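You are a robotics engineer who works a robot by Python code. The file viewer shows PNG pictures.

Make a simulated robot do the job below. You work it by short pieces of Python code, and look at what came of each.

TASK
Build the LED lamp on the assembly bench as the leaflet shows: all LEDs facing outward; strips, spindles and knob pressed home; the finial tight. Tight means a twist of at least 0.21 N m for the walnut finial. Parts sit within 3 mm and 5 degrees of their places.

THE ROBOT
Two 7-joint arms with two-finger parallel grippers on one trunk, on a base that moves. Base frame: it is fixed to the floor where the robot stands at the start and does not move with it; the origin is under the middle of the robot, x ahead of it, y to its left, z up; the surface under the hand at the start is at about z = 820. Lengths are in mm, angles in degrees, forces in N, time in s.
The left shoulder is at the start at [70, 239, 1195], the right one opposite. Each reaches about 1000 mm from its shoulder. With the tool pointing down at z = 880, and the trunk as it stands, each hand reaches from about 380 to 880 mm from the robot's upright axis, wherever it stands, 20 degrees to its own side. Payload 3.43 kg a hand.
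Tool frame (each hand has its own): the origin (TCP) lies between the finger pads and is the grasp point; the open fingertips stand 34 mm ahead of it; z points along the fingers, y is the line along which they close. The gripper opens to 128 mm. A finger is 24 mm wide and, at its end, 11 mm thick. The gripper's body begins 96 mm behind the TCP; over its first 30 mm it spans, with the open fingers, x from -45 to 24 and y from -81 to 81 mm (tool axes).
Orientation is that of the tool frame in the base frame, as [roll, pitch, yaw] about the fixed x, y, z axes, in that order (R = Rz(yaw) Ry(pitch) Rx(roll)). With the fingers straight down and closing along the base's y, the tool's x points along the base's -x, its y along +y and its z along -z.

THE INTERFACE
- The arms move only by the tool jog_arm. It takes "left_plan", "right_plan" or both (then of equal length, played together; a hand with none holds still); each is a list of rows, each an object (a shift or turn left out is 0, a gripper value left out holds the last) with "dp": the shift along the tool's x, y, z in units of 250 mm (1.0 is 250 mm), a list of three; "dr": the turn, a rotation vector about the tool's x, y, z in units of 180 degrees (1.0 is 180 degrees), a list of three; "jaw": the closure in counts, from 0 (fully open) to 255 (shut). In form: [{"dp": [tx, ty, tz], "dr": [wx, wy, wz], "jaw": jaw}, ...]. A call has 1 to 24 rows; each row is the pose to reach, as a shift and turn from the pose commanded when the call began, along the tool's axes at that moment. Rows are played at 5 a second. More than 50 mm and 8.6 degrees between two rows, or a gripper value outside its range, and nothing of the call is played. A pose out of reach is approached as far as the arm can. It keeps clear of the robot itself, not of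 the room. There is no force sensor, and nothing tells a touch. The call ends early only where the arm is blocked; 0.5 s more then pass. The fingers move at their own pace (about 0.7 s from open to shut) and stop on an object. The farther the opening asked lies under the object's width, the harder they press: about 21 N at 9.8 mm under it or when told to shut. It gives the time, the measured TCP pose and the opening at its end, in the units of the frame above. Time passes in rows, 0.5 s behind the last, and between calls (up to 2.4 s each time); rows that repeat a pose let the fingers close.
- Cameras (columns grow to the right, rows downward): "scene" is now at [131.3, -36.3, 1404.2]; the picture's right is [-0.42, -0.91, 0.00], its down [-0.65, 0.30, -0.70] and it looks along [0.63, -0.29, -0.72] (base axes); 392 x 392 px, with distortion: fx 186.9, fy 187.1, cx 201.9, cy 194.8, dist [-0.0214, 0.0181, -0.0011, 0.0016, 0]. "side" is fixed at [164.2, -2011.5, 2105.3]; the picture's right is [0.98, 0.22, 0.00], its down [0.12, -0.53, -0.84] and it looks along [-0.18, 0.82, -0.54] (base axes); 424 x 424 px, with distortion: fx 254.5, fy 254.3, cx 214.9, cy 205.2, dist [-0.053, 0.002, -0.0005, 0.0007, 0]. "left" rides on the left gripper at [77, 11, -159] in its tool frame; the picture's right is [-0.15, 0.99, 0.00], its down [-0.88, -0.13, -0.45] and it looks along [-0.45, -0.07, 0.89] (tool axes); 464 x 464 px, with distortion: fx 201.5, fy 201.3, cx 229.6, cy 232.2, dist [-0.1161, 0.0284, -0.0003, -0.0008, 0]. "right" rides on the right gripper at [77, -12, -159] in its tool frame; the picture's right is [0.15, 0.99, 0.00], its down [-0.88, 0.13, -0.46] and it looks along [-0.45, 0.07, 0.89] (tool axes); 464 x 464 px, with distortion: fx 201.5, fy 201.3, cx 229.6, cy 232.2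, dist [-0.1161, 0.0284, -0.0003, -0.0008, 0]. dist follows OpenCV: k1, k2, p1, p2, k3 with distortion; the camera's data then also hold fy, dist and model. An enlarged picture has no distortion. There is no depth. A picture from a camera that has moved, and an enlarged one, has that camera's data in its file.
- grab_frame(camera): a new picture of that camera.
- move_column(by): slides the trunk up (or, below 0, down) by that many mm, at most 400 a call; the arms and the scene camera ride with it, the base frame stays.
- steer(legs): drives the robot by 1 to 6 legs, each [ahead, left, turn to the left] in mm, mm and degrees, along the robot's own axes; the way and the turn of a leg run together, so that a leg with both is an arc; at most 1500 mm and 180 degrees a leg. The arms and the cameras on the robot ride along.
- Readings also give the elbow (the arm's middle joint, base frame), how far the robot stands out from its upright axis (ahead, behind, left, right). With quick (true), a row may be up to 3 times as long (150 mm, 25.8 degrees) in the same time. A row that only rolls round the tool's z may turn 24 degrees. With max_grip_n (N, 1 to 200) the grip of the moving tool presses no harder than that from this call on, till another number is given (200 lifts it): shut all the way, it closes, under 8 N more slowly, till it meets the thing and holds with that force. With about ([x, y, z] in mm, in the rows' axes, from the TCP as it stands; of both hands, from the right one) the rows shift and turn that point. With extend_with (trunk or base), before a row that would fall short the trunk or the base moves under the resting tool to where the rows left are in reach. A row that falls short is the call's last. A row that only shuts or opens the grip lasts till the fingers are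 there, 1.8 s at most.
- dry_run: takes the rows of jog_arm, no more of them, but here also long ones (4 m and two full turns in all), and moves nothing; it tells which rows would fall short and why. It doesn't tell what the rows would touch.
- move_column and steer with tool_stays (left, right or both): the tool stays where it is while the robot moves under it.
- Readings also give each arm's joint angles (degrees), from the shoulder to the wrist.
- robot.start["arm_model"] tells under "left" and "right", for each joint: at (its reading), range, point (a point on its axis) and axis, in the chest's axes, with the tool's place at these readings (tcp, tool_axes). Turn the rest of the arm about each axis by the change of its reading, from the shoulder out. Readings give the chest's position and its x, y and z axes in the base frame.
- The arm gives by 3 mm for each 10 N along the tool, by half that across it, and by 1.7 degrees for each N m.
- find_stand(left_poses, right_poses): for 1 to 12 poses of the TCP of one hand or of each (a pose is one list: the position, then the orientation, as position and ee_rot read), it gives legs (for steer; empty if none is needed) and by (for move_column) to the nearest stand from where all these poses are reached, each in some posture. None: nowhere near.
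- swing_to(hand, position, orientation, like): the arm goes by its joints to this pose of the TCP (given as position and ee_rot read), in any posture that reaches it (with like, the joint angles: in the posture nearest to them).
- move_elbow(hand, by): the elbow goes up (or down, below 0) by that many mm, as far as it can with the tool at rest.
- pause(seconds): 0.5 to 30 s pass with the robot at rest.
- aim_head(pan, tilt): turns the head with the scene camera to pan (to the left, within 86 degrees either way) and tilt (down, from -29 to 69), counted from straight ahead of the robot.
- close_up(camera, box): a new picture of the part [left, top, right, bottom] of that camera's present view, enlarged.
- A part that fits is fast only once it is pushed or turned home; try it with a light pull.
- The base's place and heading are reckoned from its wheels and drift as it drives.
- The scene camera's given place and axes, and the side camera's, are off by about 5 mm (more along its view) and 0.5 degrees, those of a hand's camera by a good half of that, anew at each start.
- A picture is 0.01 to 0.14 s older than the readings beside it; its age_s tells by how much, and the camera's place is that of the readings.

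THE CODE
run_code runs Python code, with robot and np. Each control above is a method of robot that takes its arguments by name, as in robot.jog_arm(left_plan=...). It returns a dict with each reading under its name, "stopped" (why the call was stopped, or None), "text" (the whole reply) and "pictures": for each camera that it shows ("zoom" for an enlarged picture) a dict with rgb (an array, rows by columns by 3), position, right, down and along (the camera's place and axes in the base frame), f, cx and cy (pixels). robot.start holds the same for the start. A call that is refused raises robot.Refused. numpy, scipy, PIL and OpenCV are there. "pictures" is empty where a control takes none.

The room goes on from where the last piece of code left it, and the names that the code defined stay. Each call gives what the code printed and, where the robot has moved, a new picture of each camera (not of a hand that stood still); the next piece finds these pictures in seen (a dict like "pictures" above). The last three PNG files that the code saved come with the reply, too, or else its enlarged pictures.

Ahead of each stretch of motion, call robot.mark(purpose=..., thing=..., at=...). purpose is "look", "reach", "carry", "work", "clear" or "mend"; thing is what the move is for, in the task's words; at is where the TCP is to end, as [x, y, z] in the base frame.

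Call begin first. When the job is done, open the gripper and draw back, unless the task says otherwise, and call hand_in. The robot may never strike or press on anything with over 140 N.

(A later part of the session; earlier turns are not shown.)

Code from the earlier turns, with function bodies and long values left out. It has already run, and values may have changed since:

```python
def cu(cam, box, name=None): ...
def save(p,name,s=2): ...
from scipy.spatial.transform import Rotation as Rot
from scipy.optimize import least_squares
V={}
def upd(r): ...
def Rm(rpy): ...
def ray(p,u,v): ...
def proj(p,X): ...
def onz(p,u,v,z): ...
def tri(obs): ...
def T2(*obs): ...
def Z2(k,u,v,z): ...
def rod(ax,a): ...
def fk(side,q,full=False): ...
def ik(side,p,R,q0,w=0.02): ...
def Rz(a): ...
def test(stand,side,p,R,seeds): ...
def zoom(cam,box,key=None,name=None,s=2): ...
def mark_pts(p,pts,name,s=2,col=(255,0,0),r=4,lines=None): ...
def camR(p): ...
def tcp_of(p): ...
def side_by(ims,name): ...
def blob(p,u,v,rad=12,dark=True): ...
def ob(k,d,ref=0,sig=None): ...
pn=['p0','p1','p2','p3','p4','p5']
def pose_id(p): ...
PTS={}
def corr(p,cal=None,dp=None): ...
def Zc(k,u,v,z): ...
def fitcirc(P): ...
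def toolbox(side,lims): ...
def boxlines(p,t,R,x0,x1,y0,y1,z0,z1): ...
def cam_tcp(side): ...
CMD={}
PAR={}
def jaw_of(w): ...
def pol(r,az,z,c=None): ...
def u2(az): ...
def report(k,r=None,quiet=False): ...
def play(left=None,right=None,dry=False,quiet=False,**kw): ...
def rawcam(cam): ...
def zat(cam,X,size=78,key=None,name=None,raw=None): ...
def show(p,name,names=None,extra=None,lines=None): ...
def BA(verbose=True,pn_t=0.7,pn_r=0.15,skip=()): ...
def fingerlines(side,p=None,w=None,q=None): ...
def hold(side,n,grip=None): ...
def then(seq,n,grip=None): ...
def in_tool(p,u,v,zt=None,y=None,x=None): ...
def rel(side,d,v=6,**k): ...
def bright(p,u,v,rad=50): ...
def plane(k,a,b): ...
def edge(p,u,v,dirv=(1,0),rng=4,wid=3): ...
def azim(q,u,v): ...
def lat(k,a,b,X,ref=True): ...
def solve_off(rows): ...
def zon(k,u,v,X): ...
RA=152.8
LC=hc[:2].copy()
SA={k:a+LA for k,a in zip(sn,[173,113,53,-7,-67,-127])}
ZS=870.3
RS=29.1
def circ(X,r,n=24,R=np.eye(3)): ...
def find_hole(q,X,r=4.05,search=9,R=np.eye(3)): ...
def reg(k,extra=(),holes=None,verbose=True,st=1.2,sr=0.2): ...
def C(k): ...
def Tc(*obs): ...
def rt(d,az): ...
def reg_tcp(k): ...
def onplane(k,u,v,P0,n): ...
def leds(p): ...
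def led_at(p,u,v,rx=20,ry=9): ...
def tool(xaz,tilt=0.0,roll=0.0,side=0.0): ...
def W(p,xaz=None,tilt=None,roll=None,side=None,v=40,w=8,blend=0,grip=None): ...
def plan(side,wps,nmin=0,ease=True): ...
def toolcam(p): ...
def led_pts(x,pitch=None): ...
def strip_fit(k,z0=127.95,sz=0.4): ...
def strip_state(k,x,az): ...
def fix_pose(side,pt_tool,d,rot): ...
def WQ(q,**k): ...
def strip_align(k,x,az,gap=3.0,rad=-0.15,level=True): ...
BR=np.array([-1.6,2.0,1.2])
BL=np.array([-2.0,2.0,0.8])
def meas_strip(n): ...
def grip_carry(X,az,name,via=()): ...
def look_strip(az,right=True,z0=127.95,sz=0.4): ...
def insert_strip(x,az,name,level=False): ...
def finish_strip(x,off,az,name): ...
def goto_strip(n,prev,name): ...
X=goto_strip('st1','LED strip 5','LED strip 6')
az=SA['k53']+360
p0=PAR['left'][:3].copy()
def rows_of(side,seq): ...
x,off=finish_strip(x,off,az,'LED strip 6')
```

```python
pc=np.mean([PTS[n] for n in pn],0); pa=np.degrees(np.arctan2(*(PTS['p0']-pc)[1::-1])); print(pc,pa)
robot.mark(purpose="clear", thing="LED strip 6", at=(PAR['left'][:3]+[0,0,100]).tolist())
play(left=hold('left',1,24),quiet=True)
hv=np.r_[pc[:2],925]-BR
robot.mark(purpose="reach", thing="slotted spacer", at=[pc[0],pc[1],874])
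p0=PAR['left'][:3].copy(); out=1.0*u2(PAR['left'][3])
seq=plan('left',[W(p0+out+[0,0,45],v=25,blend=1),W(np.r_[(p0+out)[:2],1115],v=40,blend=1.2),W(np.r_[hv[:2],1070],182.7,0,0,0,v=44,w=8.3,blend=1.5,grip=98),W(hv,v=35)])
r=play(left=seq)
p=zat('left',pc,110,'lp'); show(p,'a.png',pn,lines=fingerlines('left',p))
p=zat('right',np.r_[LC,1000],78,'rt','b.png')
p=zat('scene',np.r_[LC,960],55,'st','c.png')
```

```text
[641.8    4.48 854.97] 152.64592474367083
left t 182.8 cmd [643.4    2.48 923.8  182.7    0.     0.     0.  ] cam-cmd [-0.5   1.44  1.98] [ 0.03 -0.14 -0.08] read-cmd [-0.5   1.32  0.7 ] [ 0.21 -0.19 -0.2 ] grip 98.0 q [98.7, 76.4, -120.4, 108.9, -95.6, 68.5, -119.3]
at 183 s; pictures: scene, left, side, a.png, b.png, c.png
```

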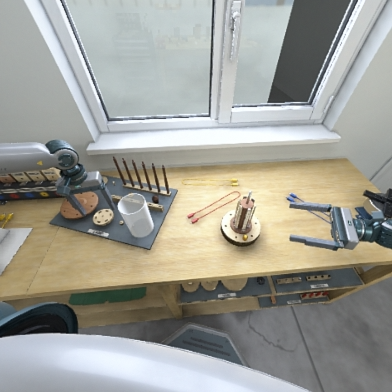

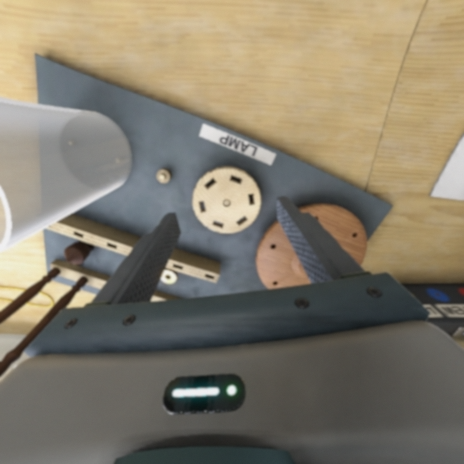

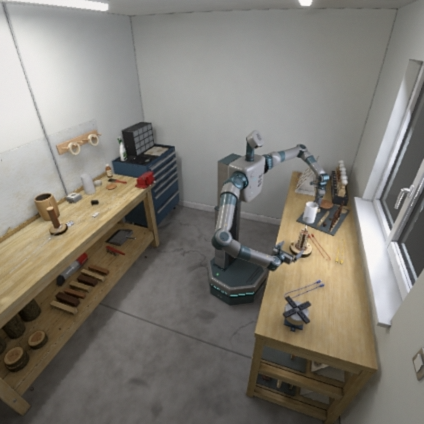

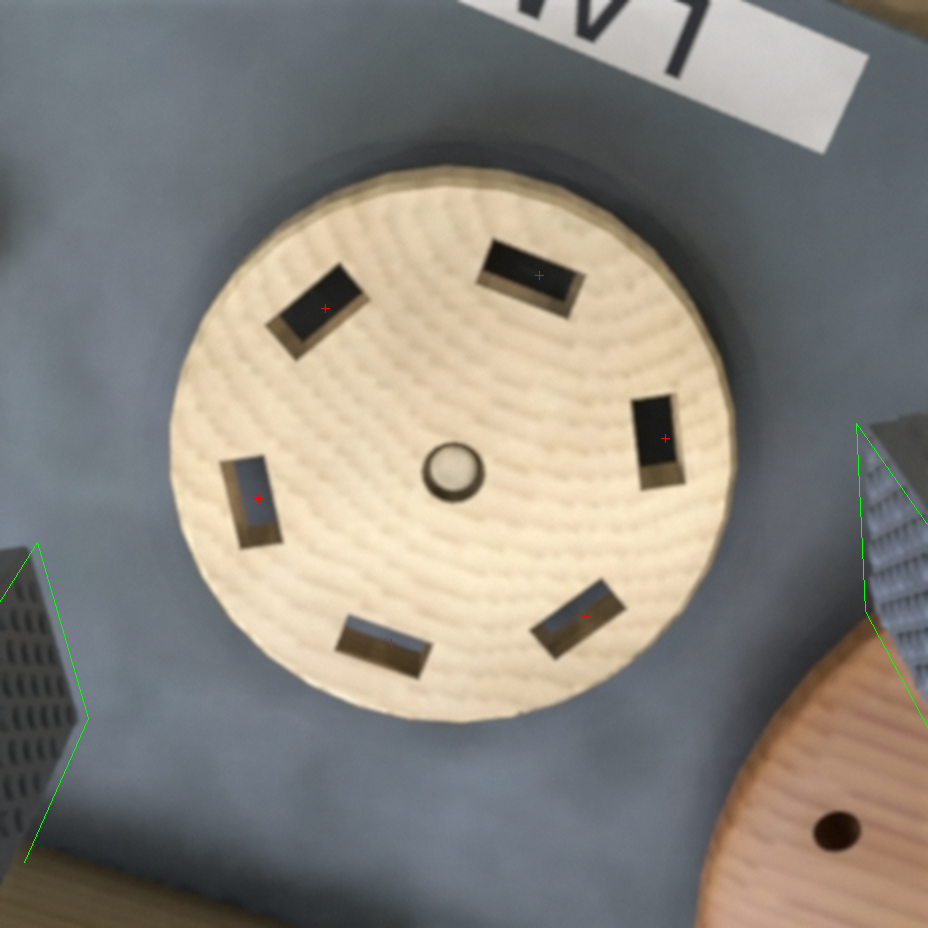

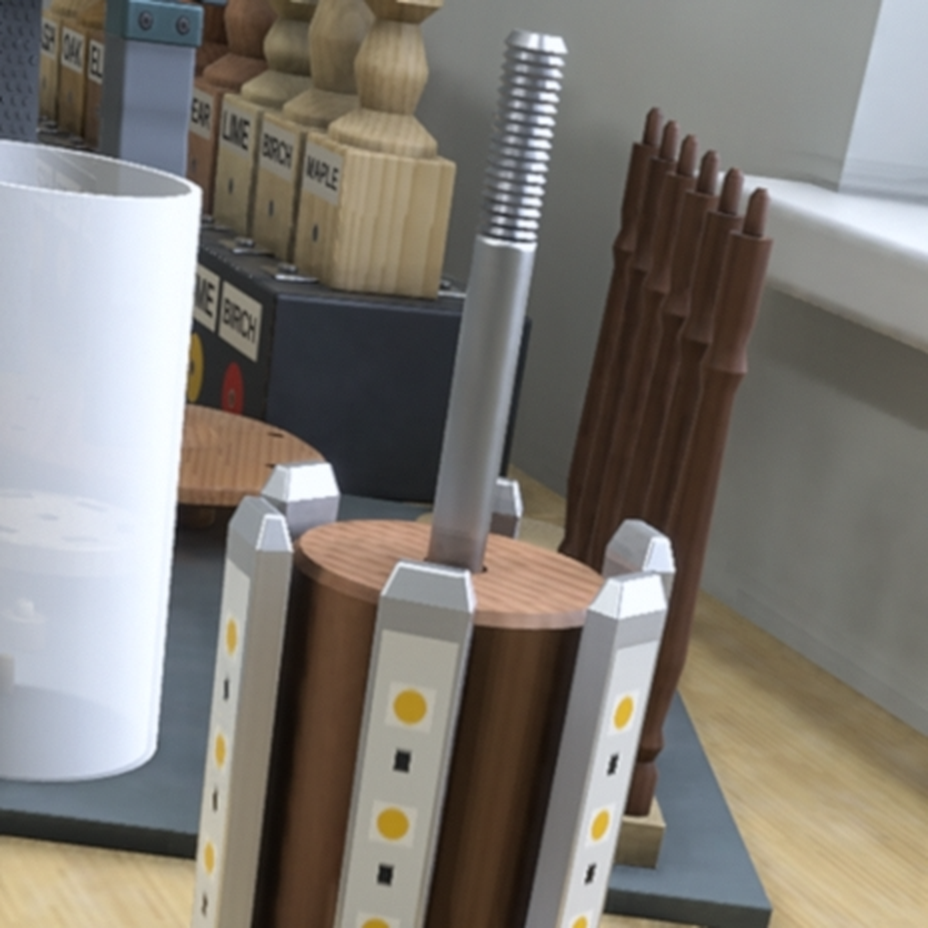

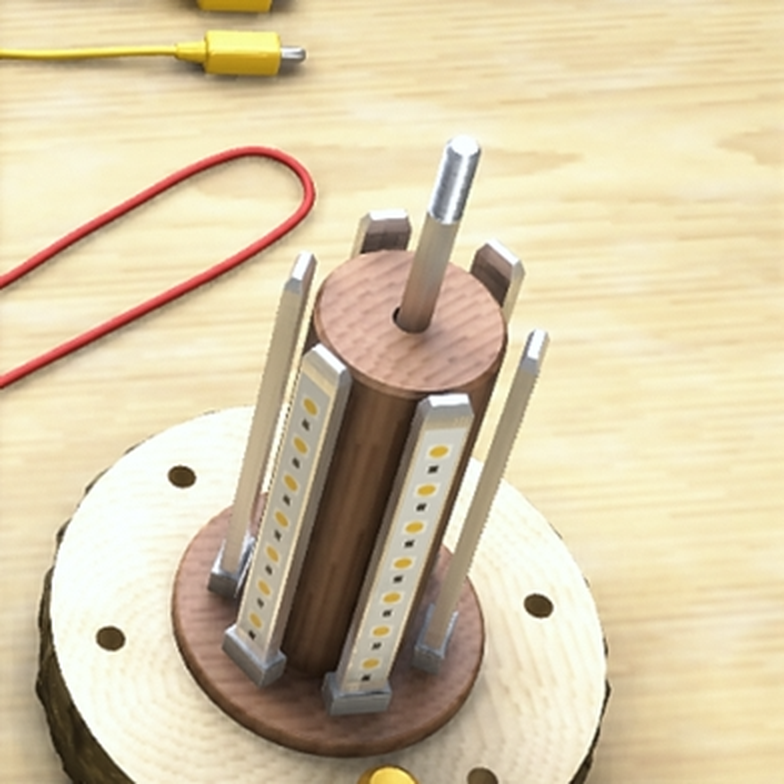

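```python
reg('st',extra=[('rod',(463,143))],st=3,sr=.3)
p=zat('right',np.r_[LC,860],85,'rb'); reg('rb'); V['rt']['dp']=p['dp']
for a,u,v in [(172,(259,505),(444,400)),(112,(302,466),(326,356)),(232,(433,568),(538,338)),(292,(635,578),(503,249)),(352,(640,527),(385,214))]:
    X,e=Tc(('rt',*u),('st',*v)); print(a,rt(X-pol(RS,a+.26,0),a+.26),e)
print('rod',Tc(('rt',537,34),('st',463,143)),LC)
def edge_fit(q,model,x0,sig,iters=(7,4,2.5),minq=6):
    """model(x)->(points Nx3, tangents Nx3). Fits x to image edges."""
    x=np.array(x0,float); n=q['rgb'].shape[0]
    for rng in iters:
        P,T=model(x); U=proj(q,P); D=proj(q,P+0.2*T)-U; D/=np.linalg.norm(D,axis=1)[:,None]; N=np.c_[-D[:,1],D[:,0]]
        ok=(U>rng+4).all(1)&(U<n-rng-5).all(1)
        E=np.array([edge(q,u[0],u[1],nn,rng=rng,wid=1) if o else u for u,nn,o in zip(U,N,ok)]); ok&=np.isfinite(E).all(1)
        f=lambda y: np.r_[(((proj(q,model(y)[0])-E)*N).sum(1))[ok]/0.4,(y-x0)/sig]
        s=least_squares(f,x,loss='cauchy'); x=s.x
    e=np.abs(s.fun[:ok.sum()])*0.4
    return x,(round(float(np.median(e)),2),round(float((e<0.7).mean()),2)),E[ok]
def spacer_model(x,sgn=1):
    cx,cy,cz,yaw,rs,hw,ht=x[:7]; P=[];T=[]
    Rr=Rot.from_rotvec(np.radians([x[7],x[8],0])).as_matrix()
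    for k in range(6):
        a=yaw+60*k; r=u2(a); t=u2(a+90)
        for s in(-.6,-.2,.2,.6):
            for g in(-1,1): P.append((rs+g*ht)*r+s*hw*t); T.append(t)
        for s in(-.35,.35):
            for g in(-1,1): P.append((rs+s*ht)*r+g*hw*t); T.append(r)
    for a in range(0,360,30): P.append(4.45*u2(a)); T.append(u2(a+90))
    return np.array(P)@Rr.T+[cx,cy,cz],np.array(T)@Rr.T
q=toolcam(V['lp']); t,R=tcp_of(V['lp']); zt=(R.T@(pc-t))[2]; c0=in_tool(V['lp'],453,472,zt)
xs,e,E=edge_fit(q,spacer_model,[c0[0],c0[1],zt,30,29,6.7,3.2,0,0],np.array([2,2,.7,3,.5,.5,.5,.3,.3])); print(xs,e)
mark_pts(V['lp'],E,'a.png',r=2)
print(fitcirc([in_tool(V['lp'],u,v,zt+1.5) for u,v in[(169,450),(738,450),(455,724),(260,650),(660,640)]]))
```

```text
st ['h83', 'h23', 'h-97', 'x'] [-0.93 -1.54 -1.89 -0.03 -0.14  0.08] res 0.21
rb ['h203', 'h-37', 'h-97'] [-0.37 -0.65  0.   -0.1  -0.02  0.05] res 0.03
172 [  0.31  -1.17 995.3 ] [0.16, 0.16]
112 [  0.37  -0.42 995.24] [0.11, 0.11]
232 [  0.13   0.37 995.79] [0.47, 0.47]
292 [  0.08   0.12 995.5 ] [0.01, 0.01]
352 [ -0.69   0.9  995.63] [0.01, 0.01]
rod (array([ 477.26, -539.76, 1051.58]), [0.01, 0.01]) [ 477.29 -539.82]
[ 0.88 -0.6  70.93 29.85 29.03  6.66  3.16 -0.01  0.29] (0.07, 0.96)
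(array([ 0.46, -0.56]), np.float64(40.264964140678956), np.float64(0.014479037319759414))
at 183 s; pictures: a.png
```

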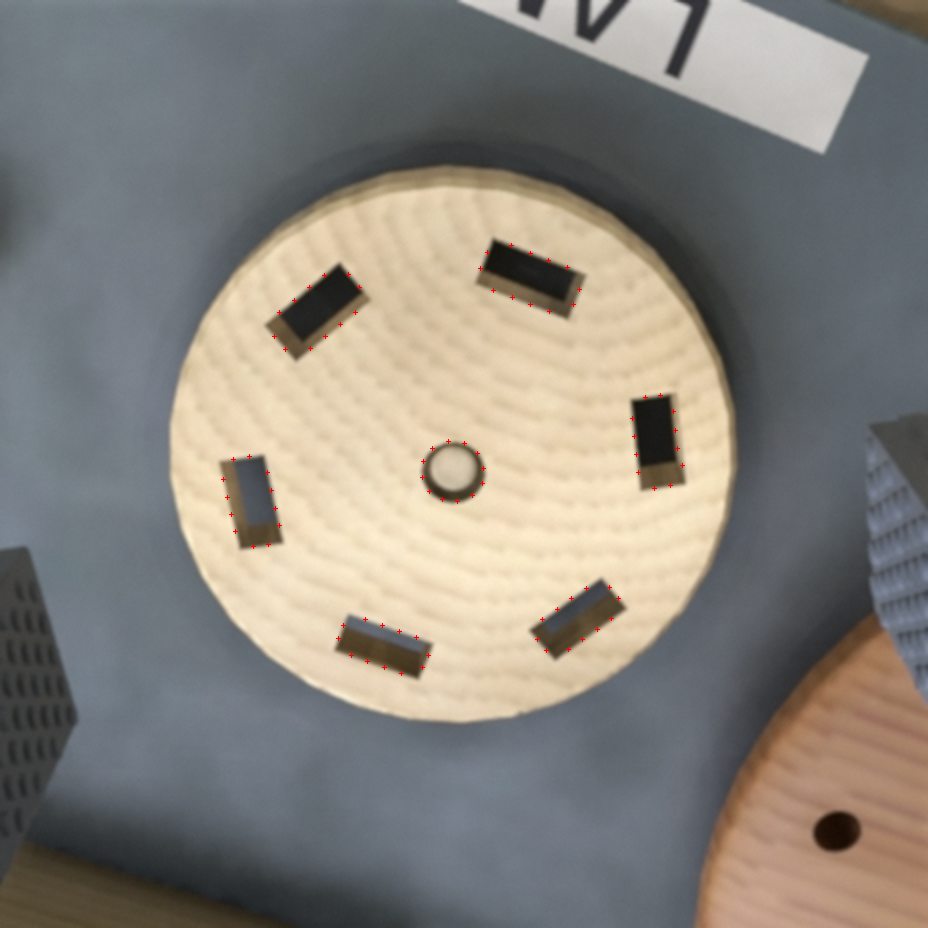

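```python
SPD=xs[4:7].copy()
d=tool(182.7)@np.array([0.7,-0.6,51.9]); p0=PAR['left'][:3].copy()
robot.mark(purpose="reach", thing="slotted spacer", at=(p0+d).tolist())
r=play(left=then(plan('left',[W(p0+[d[0],d[1],-20],v=18,blend=.5,grip=92),W(p0+d,v=15)]),2,0))
assert 77<r['left_grip_width']<83
robot.mark(purpose="carry", thing="slotted spacer", at=[LC[0],LC[1],1019])
p0=PAR['left'][:3].copy(); hv=np.r_[LC,1051.5+8+29]-[-2.2,1.3,1]
r=play(left=plan('left',[W(p0+[0,0,16],v=8,blend=.5),W([p0[0],p0[1],1108],v=42,blend=1.2),W(np.r_[hv[:2],1108],142.3,v=45,blend=.8),W(hv,v=12)]))
p=zat('left',np.r_[LC,1065],125,'lp2'); save(p,'a.png')
p2=zat('right',np.r_[LC,1055],78,'rp2','b.png'); p3=zat('scene',np.r_[LC,1050],50,'sp2','c.png')
```

```text
left t 185.3 cmd [642.73   1.85 871.9  182.7    0.     0.     0.  ] cam-cmd [-0.96  1.65  1.75] [ 0.28  0.16 -0.17] read-cmd [-0.93  2.05  0.5 ] [ 0.29  0.21 -0.2 ] grip 78.5 q [92.2, 73.4, -122.1, 105.4, -98.1, 61.2, -118.4]
left t 191.3 cmd [ 479.49 -541.12 1087.5   142.3     0.      0.      0.  ] cam-cmd [-0.85  2.2   0.86] [ 0.1   0.16 -0.08] read-cmd [-0.09  2.92 -0.6 ] [ 0.2  0.1 -0.2] grip 78.5 q [102.8, 9.0, -101.6, 94.6, -78.0, 79.7, -109.5]
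at 191 s; pictures: scene, left, side, a.png, b.png, c.png
```

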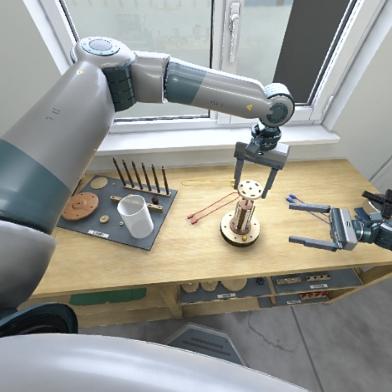

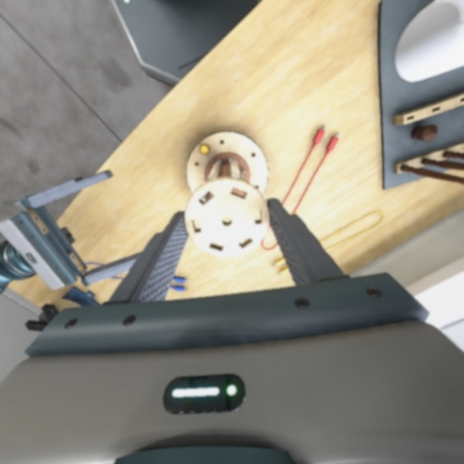

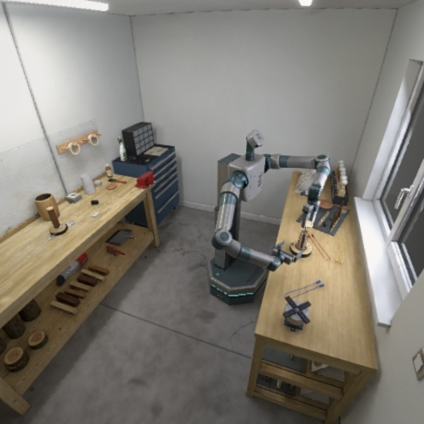

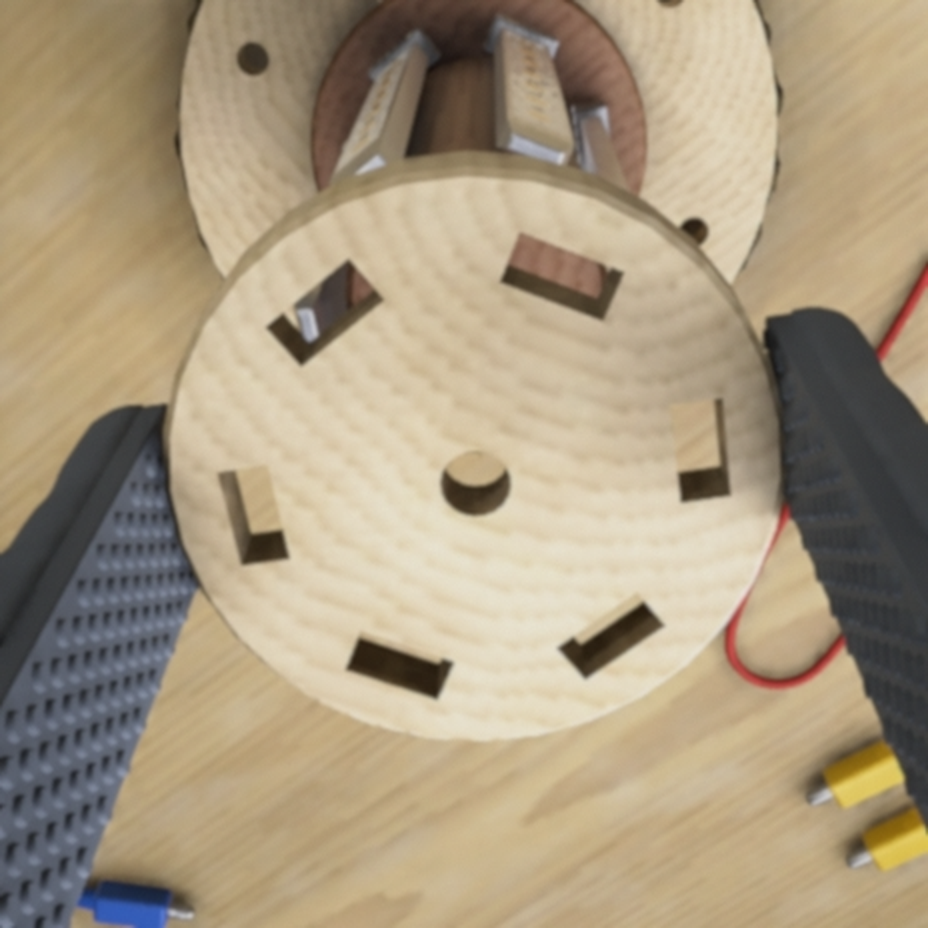

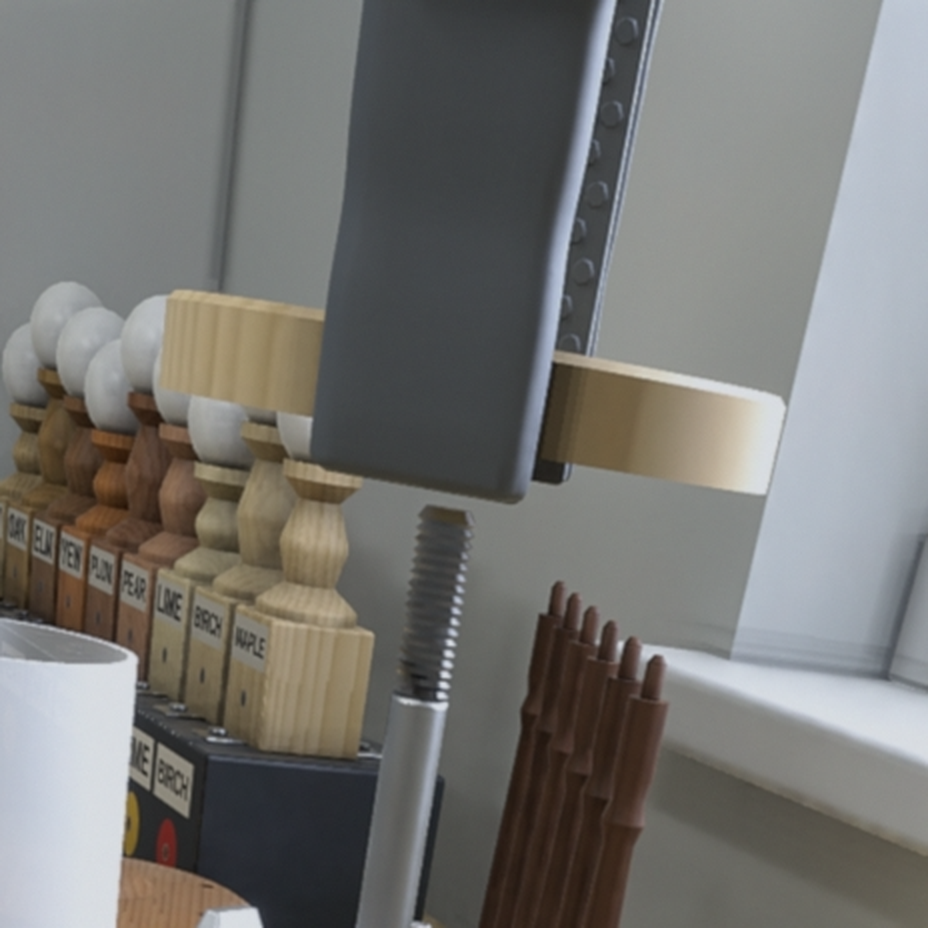

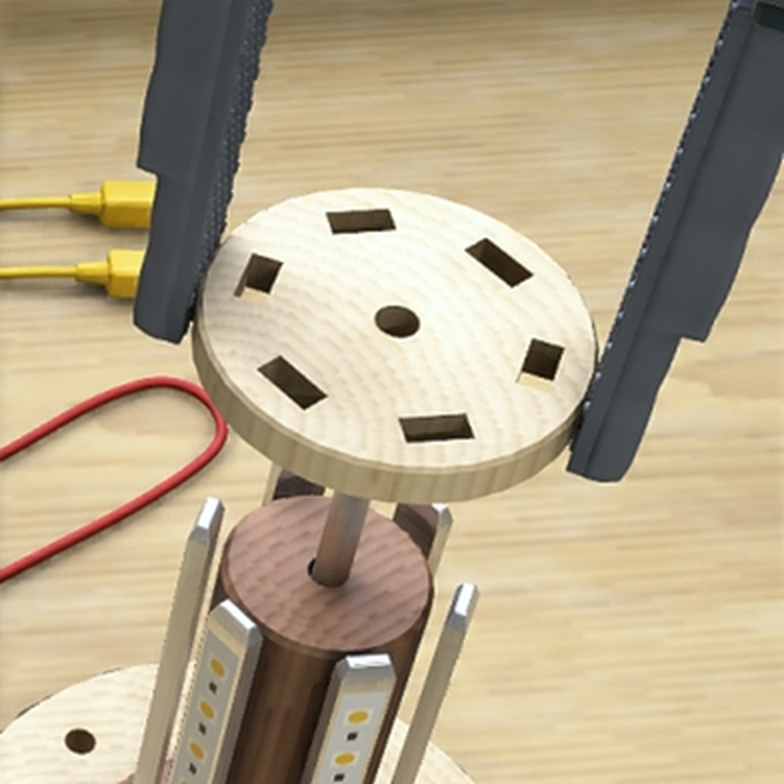

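```python
def spacer_state(k='lp2',x0=None):
    q=toolcam(V[k]); x0=np.r_[0,0,19,30,SPD,0,0] if x0 is None else x0
    xs,e,E=edge_fit(q,spacer_model,x0,np.array([2,2,.7,3,.03,.03,.03,.3,.3])); 
    p=zat('left',np.r_[LC,856]+20*u2(PAR['left'][3]),95,'lb'); reg('lb'); V[k]['dp']=p['dp']
    t,R=reg_tcp(k); c=t+R@(xs[:3]+[0,0,12]); d=R@u2(xs[3]); yaw=(np.degrees(np.arctan2(d[1],d[0]))-SA['k173']+30)%60-30
    print('in tool',xs,e,'bottom centre off',c-np.r_[LC,0],'yaw',round(yaw,2)); return xs,c,yaw
xs,c,yaw=spacer_state()
n,o1,d1=lat('rp2',(163,345),(776,450),LC); n,o2,d2=lat('rp2',(381,780),(437,787),LC); print(n,o1-o2,d1,d2,'left cam says',n@(c[:2]-LC))
n,o1,d1=lat('sp2',(192,330),(598,365),LC,False); n,o2,d2=lat('sp2',(327,525),(360,533),LC); print(n,o1-o2,d1,d2,'left cam says',n@(c[:2]-LC))
print(zon('rp2',447,508,LC),zon('rp2',463,441,LC),zon('rp2',478,345,LC))
```

```text
lb ['h203', 'h143', 'h83', 'h23'] [ 0.09 -0.49 -0.64 -0.04 -0.03 -0.2 ] res 0.12
in tool [ 0.39  0.   18.67 29.87 29.03  6.67  3.2   0.44 -0.07] (0.1, 0.9) bottom centre off [   0.95    0.4  1057.11] yaw -0.12
[-0.84  0.54] -0.5623795379647878 79.16714482957336 8.107204874687188 left cam says -0.5859030389409647
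[0.56 0.83] 0.8823867988441599 79.0629726624447 7.897195666512944 left cam says 0.8671226464974047
[ 476.4  -539.25 1052.4 ] [ 477.01 -539.64 1059.77] [ 477.01 -539.64 1069.78]
at 191 s; pictures: 447_zoom.png
```

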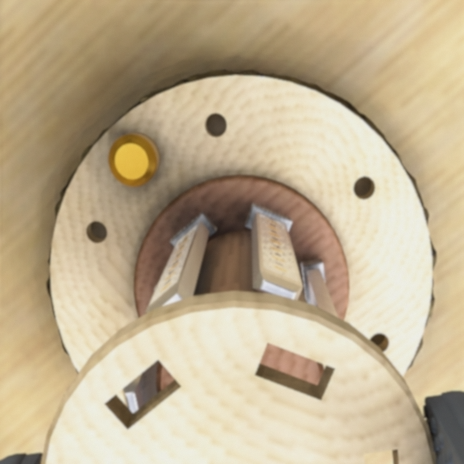

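```python
p0=PAR['left'][:3].copy()+[-0.95,-0.4,0]
r=play(left=plan('left',[W(p0+[0,0,-4],142.4,v=3),W(p0+[0,0,-14],v=4),W(p0+[-.1,-.2,-59],v=12)]))
p=zat('left',np.r_[LC,1010],125,'lp2'); save(p,'a.png'); xs,c,yaw=spacer_state(x0=xs)
p2=zat('right',np.r_[LC,1000],78,'rp2','b.png')
```

```text
left t 193.9 cmd [ 478.44 -541.72 1028.5   142.4     0.      0.      0.  ] cam-cmd [-1.41  1.61  0.89] [ 0.09  0.03 -0.36] read-cmd [-1.44  1.02  1.2 ] [ 0.28  0.04 -0.3 ] grip 78.5 q [98.2, 8.2, -104.4, 94.8, -83.0, 76.4, -108.2]
lb ['h203', 'h143', 'h83'] [-0.07 -0.17  0.67  0.01 -0.02  0.01] res 0.1
in tool [ 0.37 -0.05 17.1  29.8  29.02  6.68  3.2   0.03 -1.29] (0.1, 0.86) bottom centre off [  -0.6    -0.2  1000.96] yaw -0.01
at 194 s; pictures: scene, left, side, a.png, b.png
```

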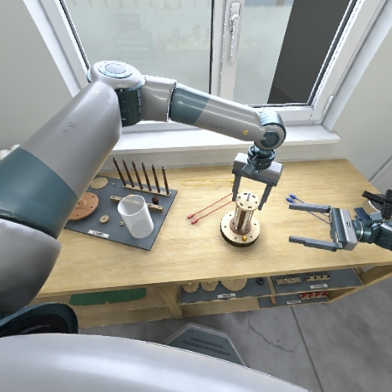

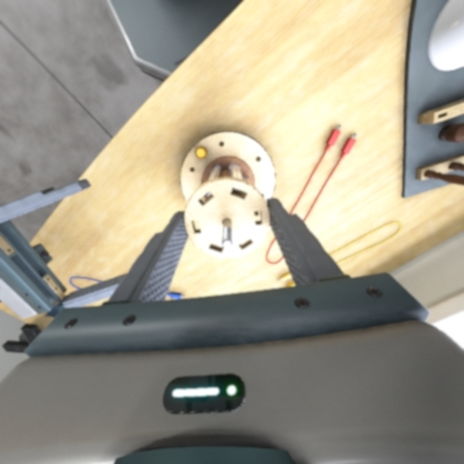

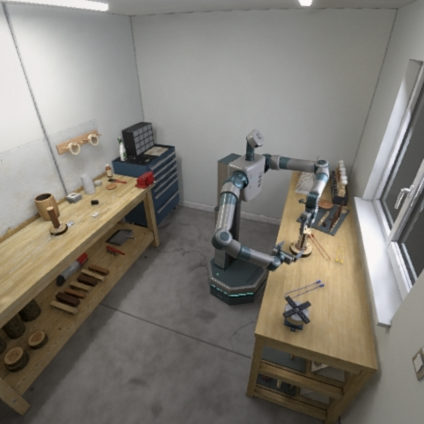

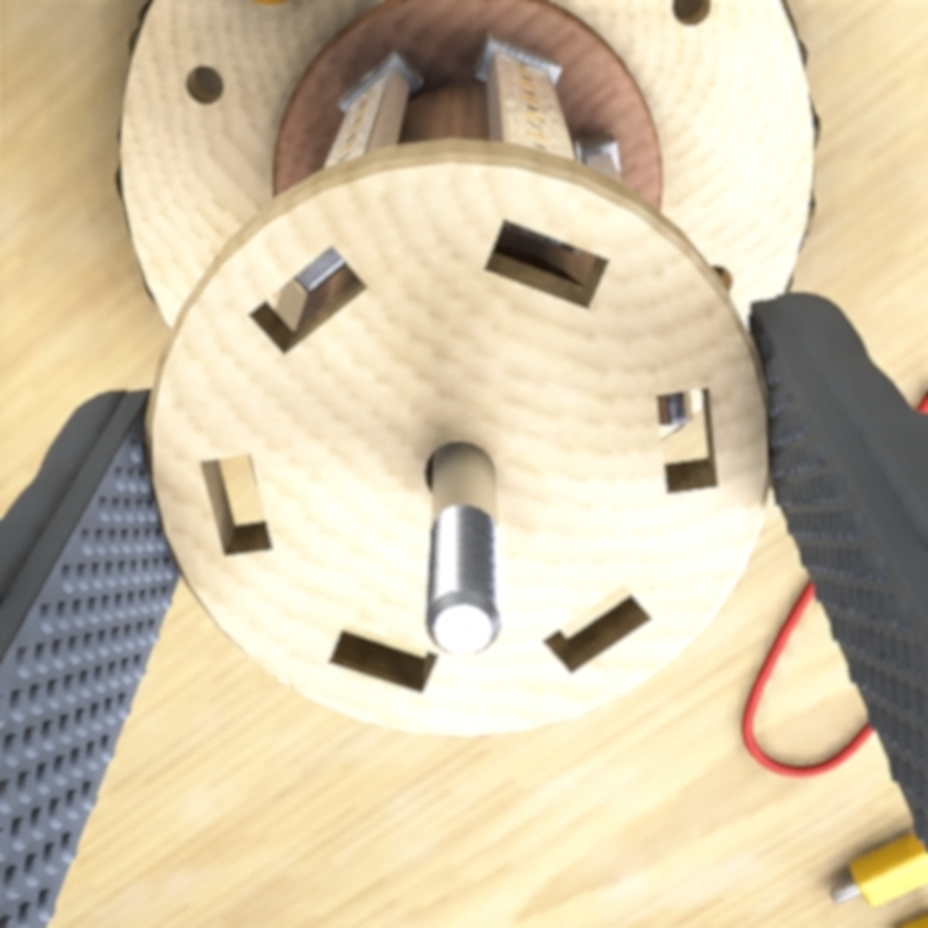

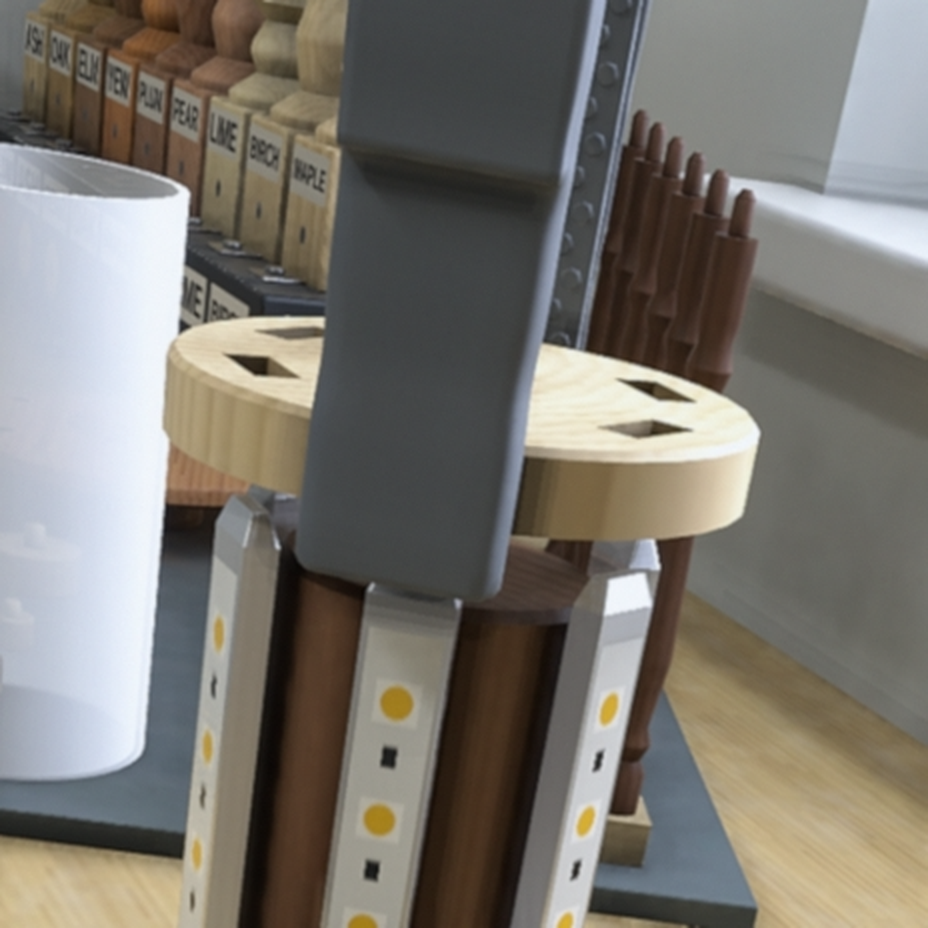

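```python
p0=PAR['left'][:3].copy()+[0.6,0.4,0]
r=play(left=then(plan('left',[W(p0+[0,0,-4],v=3),W(p0+[0,0,-14],v=3)]),1))
p=zat('left',np.r_[LC,1000],125,'lp2'); save(p,'a.png'); xs,c,yaw=spacer_state(x0=xs)
p2=zat('right',np.r_[LC,1000],78,'rp2','b.png')
```

```text
left t 195.5 cmd [ 479.04 -541.32 1014.5   142.4     0.      0.      0.  ] cam-cmd [-1.39  1.68  3.7 ] [ 0.12  0.19 -0.28] read-cmd [-1.14  3.02  2.  ] [ 0.26  0.18 -0.3 ] grip 78.5 q [97.2, 8.1, -105.6, 94.4, -83.8, 75.1, -108.3]
lb ['h203', 'h143', 'h83'] [ 0.01 -0.11 -1.15  0.07 -0.01 -0.06] res 0.14
in tool [ 0.42 -0.05 17.03 29.77 29.02  6.67  3.17 -0.1  -1.27] (0.07, 0.83) bottom centre off [ -0.11   0.5  987.97] yaw 0.02
at 196 s; pictures: scene, left, side, a.png, b.png
```

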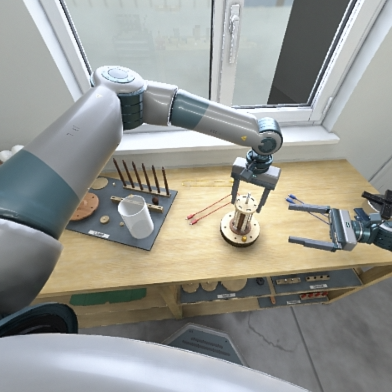

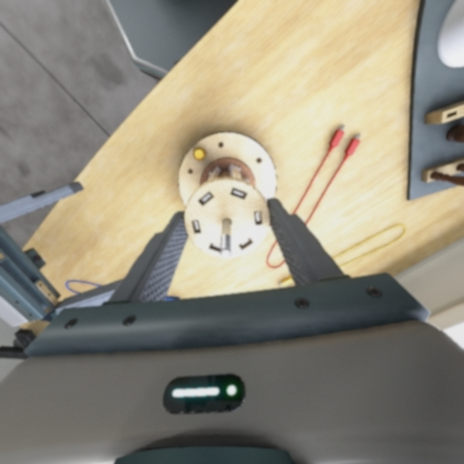

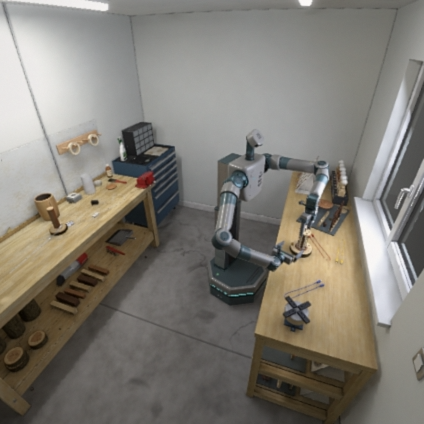

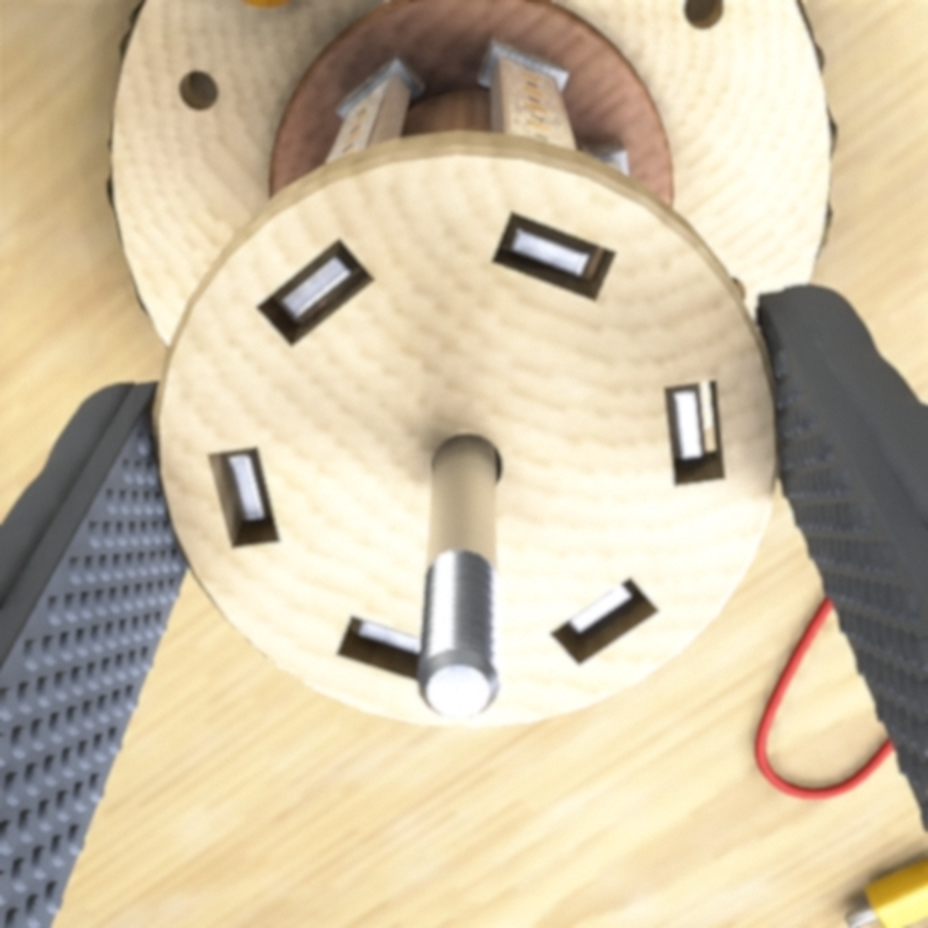

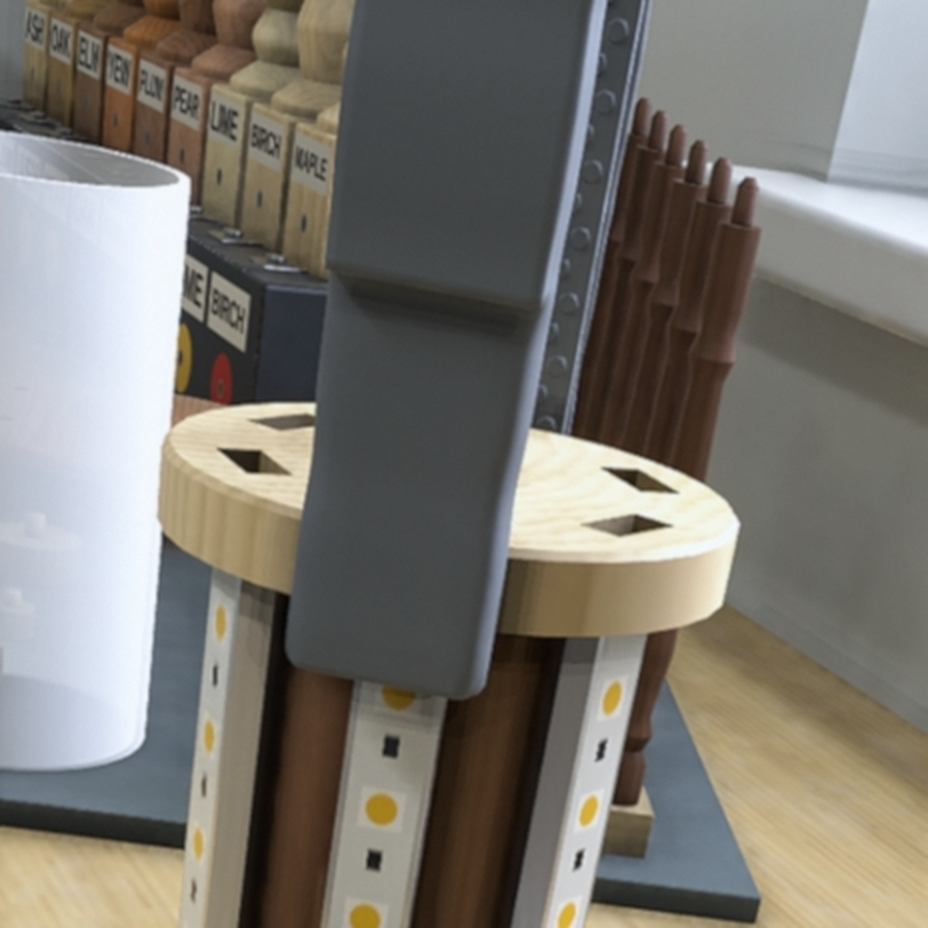

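```python
robot.mark(purpose="clear", thing="slotted spacer", at=[LC[0],LC[1],1110])
play(left=then(rel('left',[0,0,1.2],v=2),1,96),quiet=True)
hv=np.array([568.7,-148.5,1035])-BR
robot.mark(purpose="reach", thing="shade", at=[568.7,-148.5,979])
p0=PAR['left'][:3].copy()
r=play(left=plan('left',[W([p0[0],p0[1],1120],v=38,blend=1.2),W(np.r_[hv[:2],1085],152,v=45,blend=1.2,grip=116),W(hv,v=25)]))
p=zat('left',[568.7,-148.5,984],140,'lsh'); save(p,'a.png')
p2=zat('right',[568.7,-148.5,960],60,'rsh','b.png')
p2=zat('right',np.r_[LC,990],78,'rp2','c.png')
```

```text
left t 200.8 cmd [ 570.3 -150.5 1033.8  152.     0.     0.     0. ] cam-cmd [-0.67  2.19  1.89] [ 0.23  0.02 -0.26] read-cmd [-1.6  2.9  1.4] [ 0.36  0.04 -0.2 ] grip 116.1 q [102.1, 63.7, -109.5, 125.0, -90.7, 80.1, -122.7]
at 201 s; pictures: scene, left, side, a.png, b.png, c.png
```

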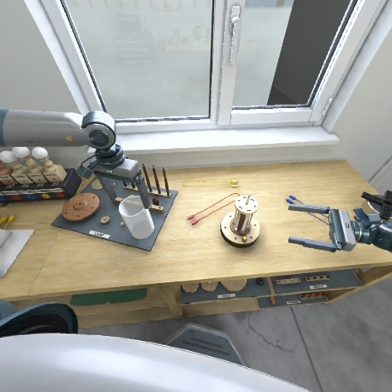

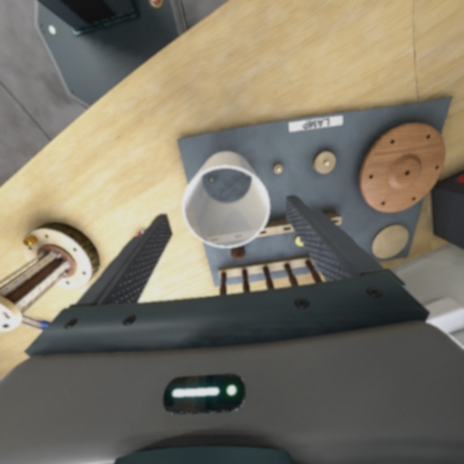

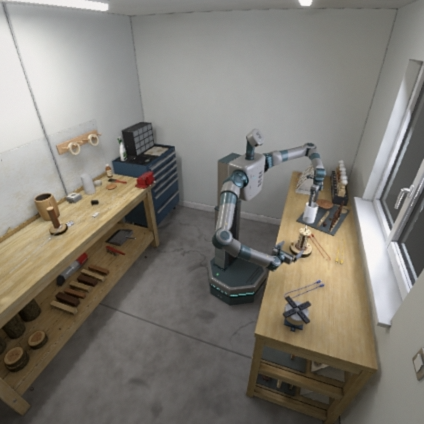

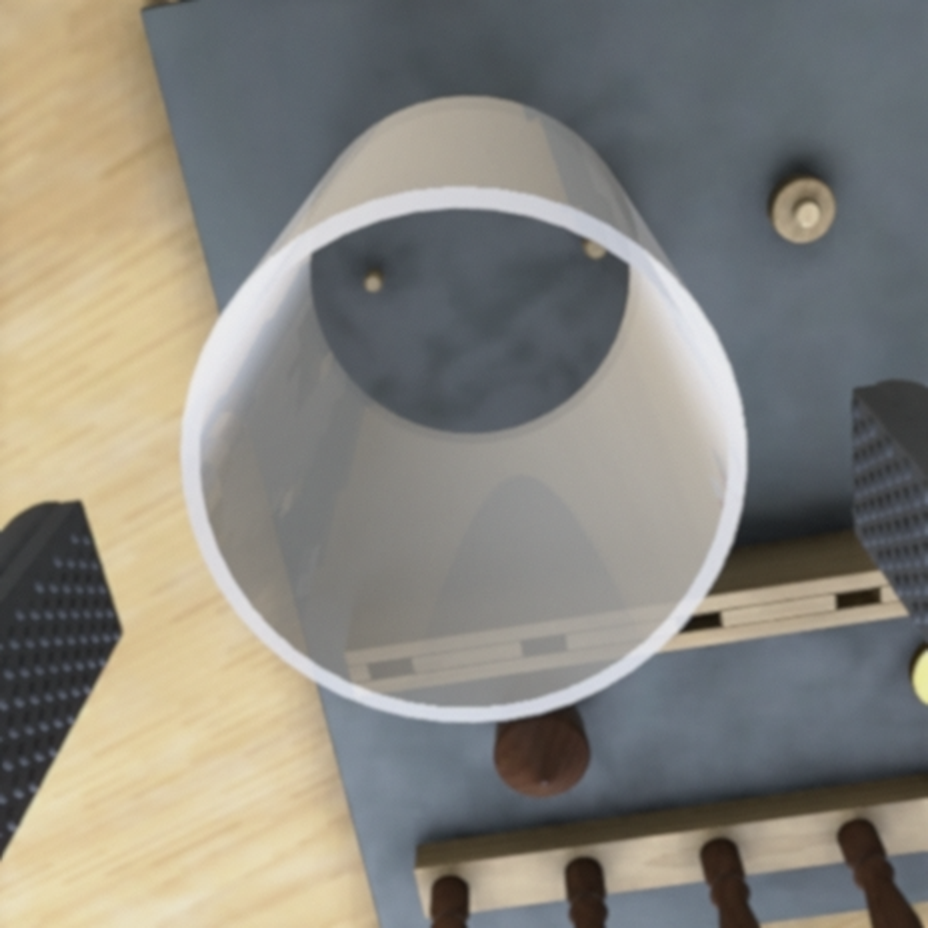

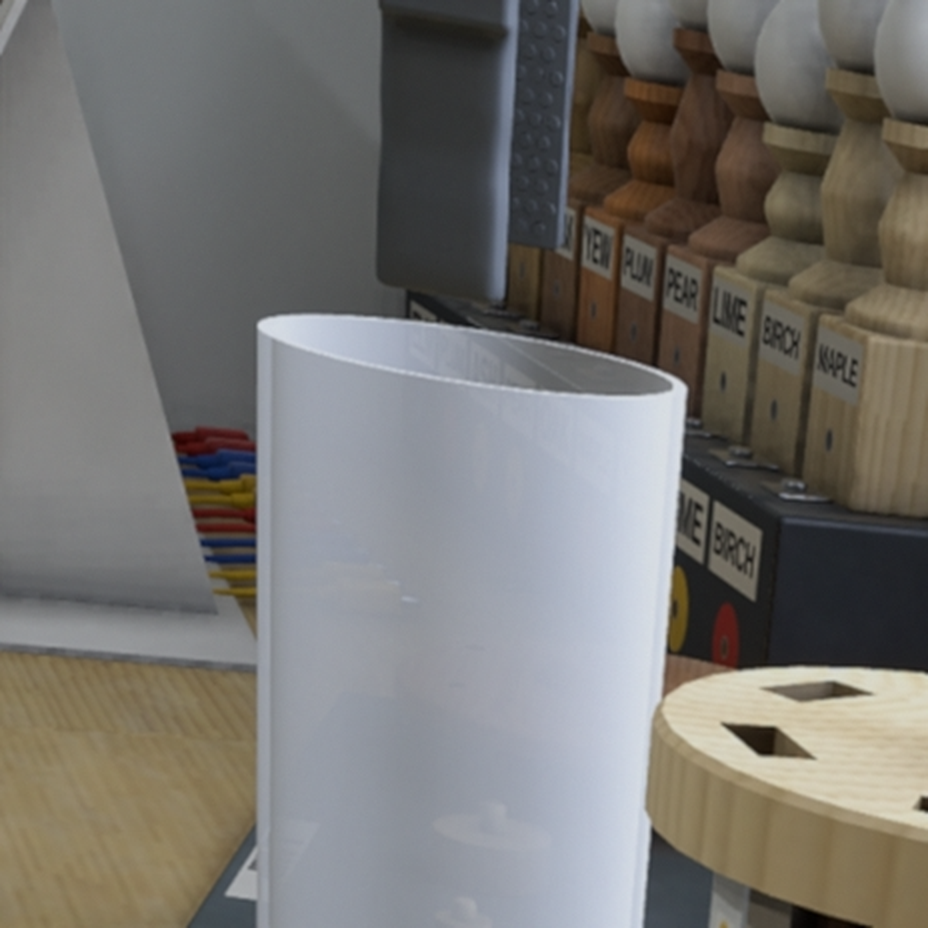

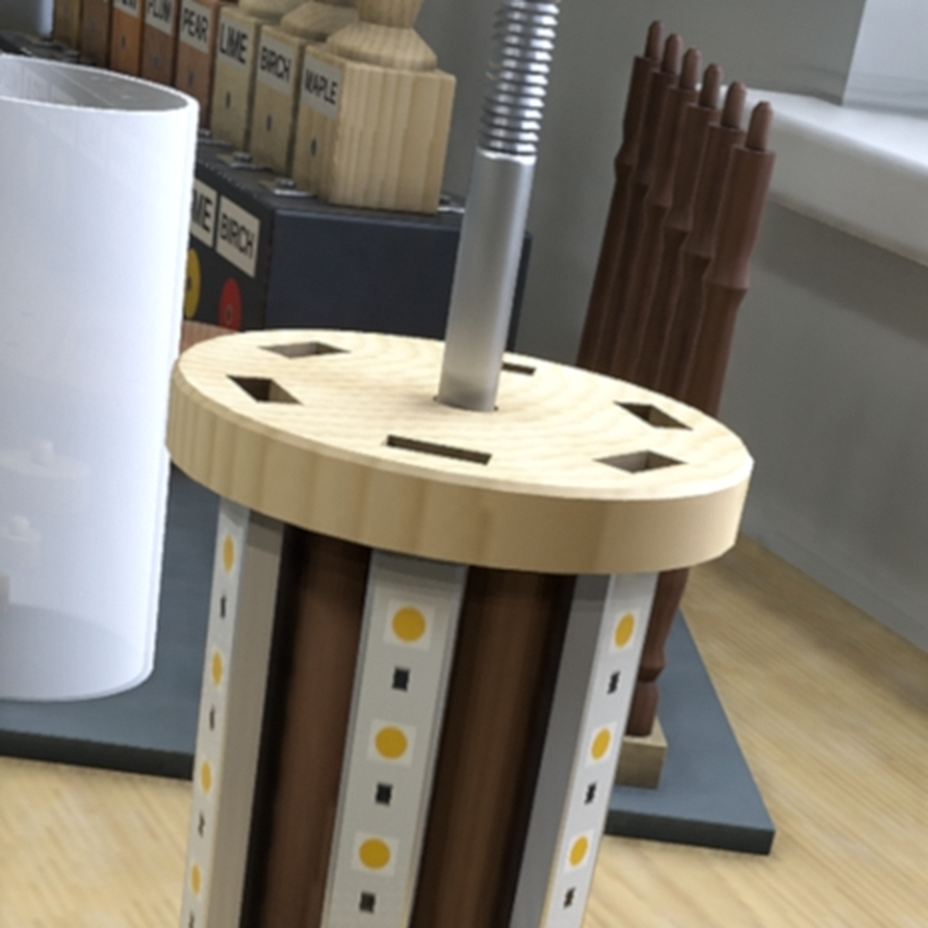

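```python
print('top z',zon('rsh',258,325,[568.7,-148.5]),zon('rsh',687,388,[568.7,-148.5]), lat('rsh',(258,350),(684,420),[568.7,-148.5]))
t,R=tcp_of(V['lsh'])
def ring_model(radii,dz=None,angs=range(0,360,12)):
    def m(x):
        P=[];T=[]
        for i in range(len(radii)):
            for a in angs: P.append(x[:3]+x[3+i]*u2(a)); T.append(u2(a+90))
        return np.array(P),np.array(T)
    return m
for z in(982,984,986):
    zt=t[2]-z; print(z,fitcirc([in_tool(V['lsh'],u,v,zt) for u,v in[(181,455),(747,450),(460,186),(465,723),(270,258),(690,622)]]),fitcirc([in_tool(V['lsh'],u,v,zt) for u,v in[(200,465),(728,460),(460,209),(465,707)]]))
print('bottom',fitcirc([in_tool(V['lsh'],u,v,t[2]-828) for u,v in[(312,265),(630,270),(470,434),(350,378),(595,380)]]), in_tool(V['lsh'],470,95,t[2]-828))
V['l13']['dp']=np.zeros(6); reg('l13'); print('step',fitcirc([Zc('l13',u,v,859.6) for u,v in[]]) if 0 else '')
def Zr(k,u,v,z): return onz(C(k),u/2-.25,v/2-.25,z)
print(fitcirc([Zr('l13',u,v,858.5) for u,v in[(219,380),(716,370),(468,131),(300,190),(640,190),(260,510)]]),LC)
```

```text
top z [ 523.35 -133.77  986.14] [ 610.44 -168.4   986.02] (array([-0.93,  0.37]), np.float64(0.9051838479879337), np.float64(93.99267870773994))
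982 (array([-1.62, -1.55]), np.float64(48.173350656963336), np.float64(0.27351448581286064)) (array([-1.48, -1.67]), np.float64(44.772822444726295), np.float64(0.037691740418907216))
984 (array([-0.87, -1.41]), np.float64(47.705492099292584), np.float64(0.27085811894009737)) (array([-0.73, -1.52]), np.float64(44.33798974477561), np.float64(0.03732567903709594))
986 (array([-0.13, -1.26]), np.float64(47.23763354162185), np.float64(0.268201752067327)) (array([ 0.02, -1.38]), np.float64(43.90315704482493), np.float64(0.03695961765523492))
bottom (array([-1.57, -1.54]), np.float64(44.156969623835174), np.float64(0.5678438227863296)) [ 46.31   5.5  207.69]
l13 ['h203', 'h83', 'h-37', 'h-97'] [ 5.73 -2.26  0.67  0.29  1.21  0.57] res 4.06
step 
(array([ 477.11, -538.6 ]), np.float64(43.12137665849983), np.float64(0.6767078362732946)) [ 477.29 -539.82]
at 201 s; pictures: none, as the robot has not moved
```

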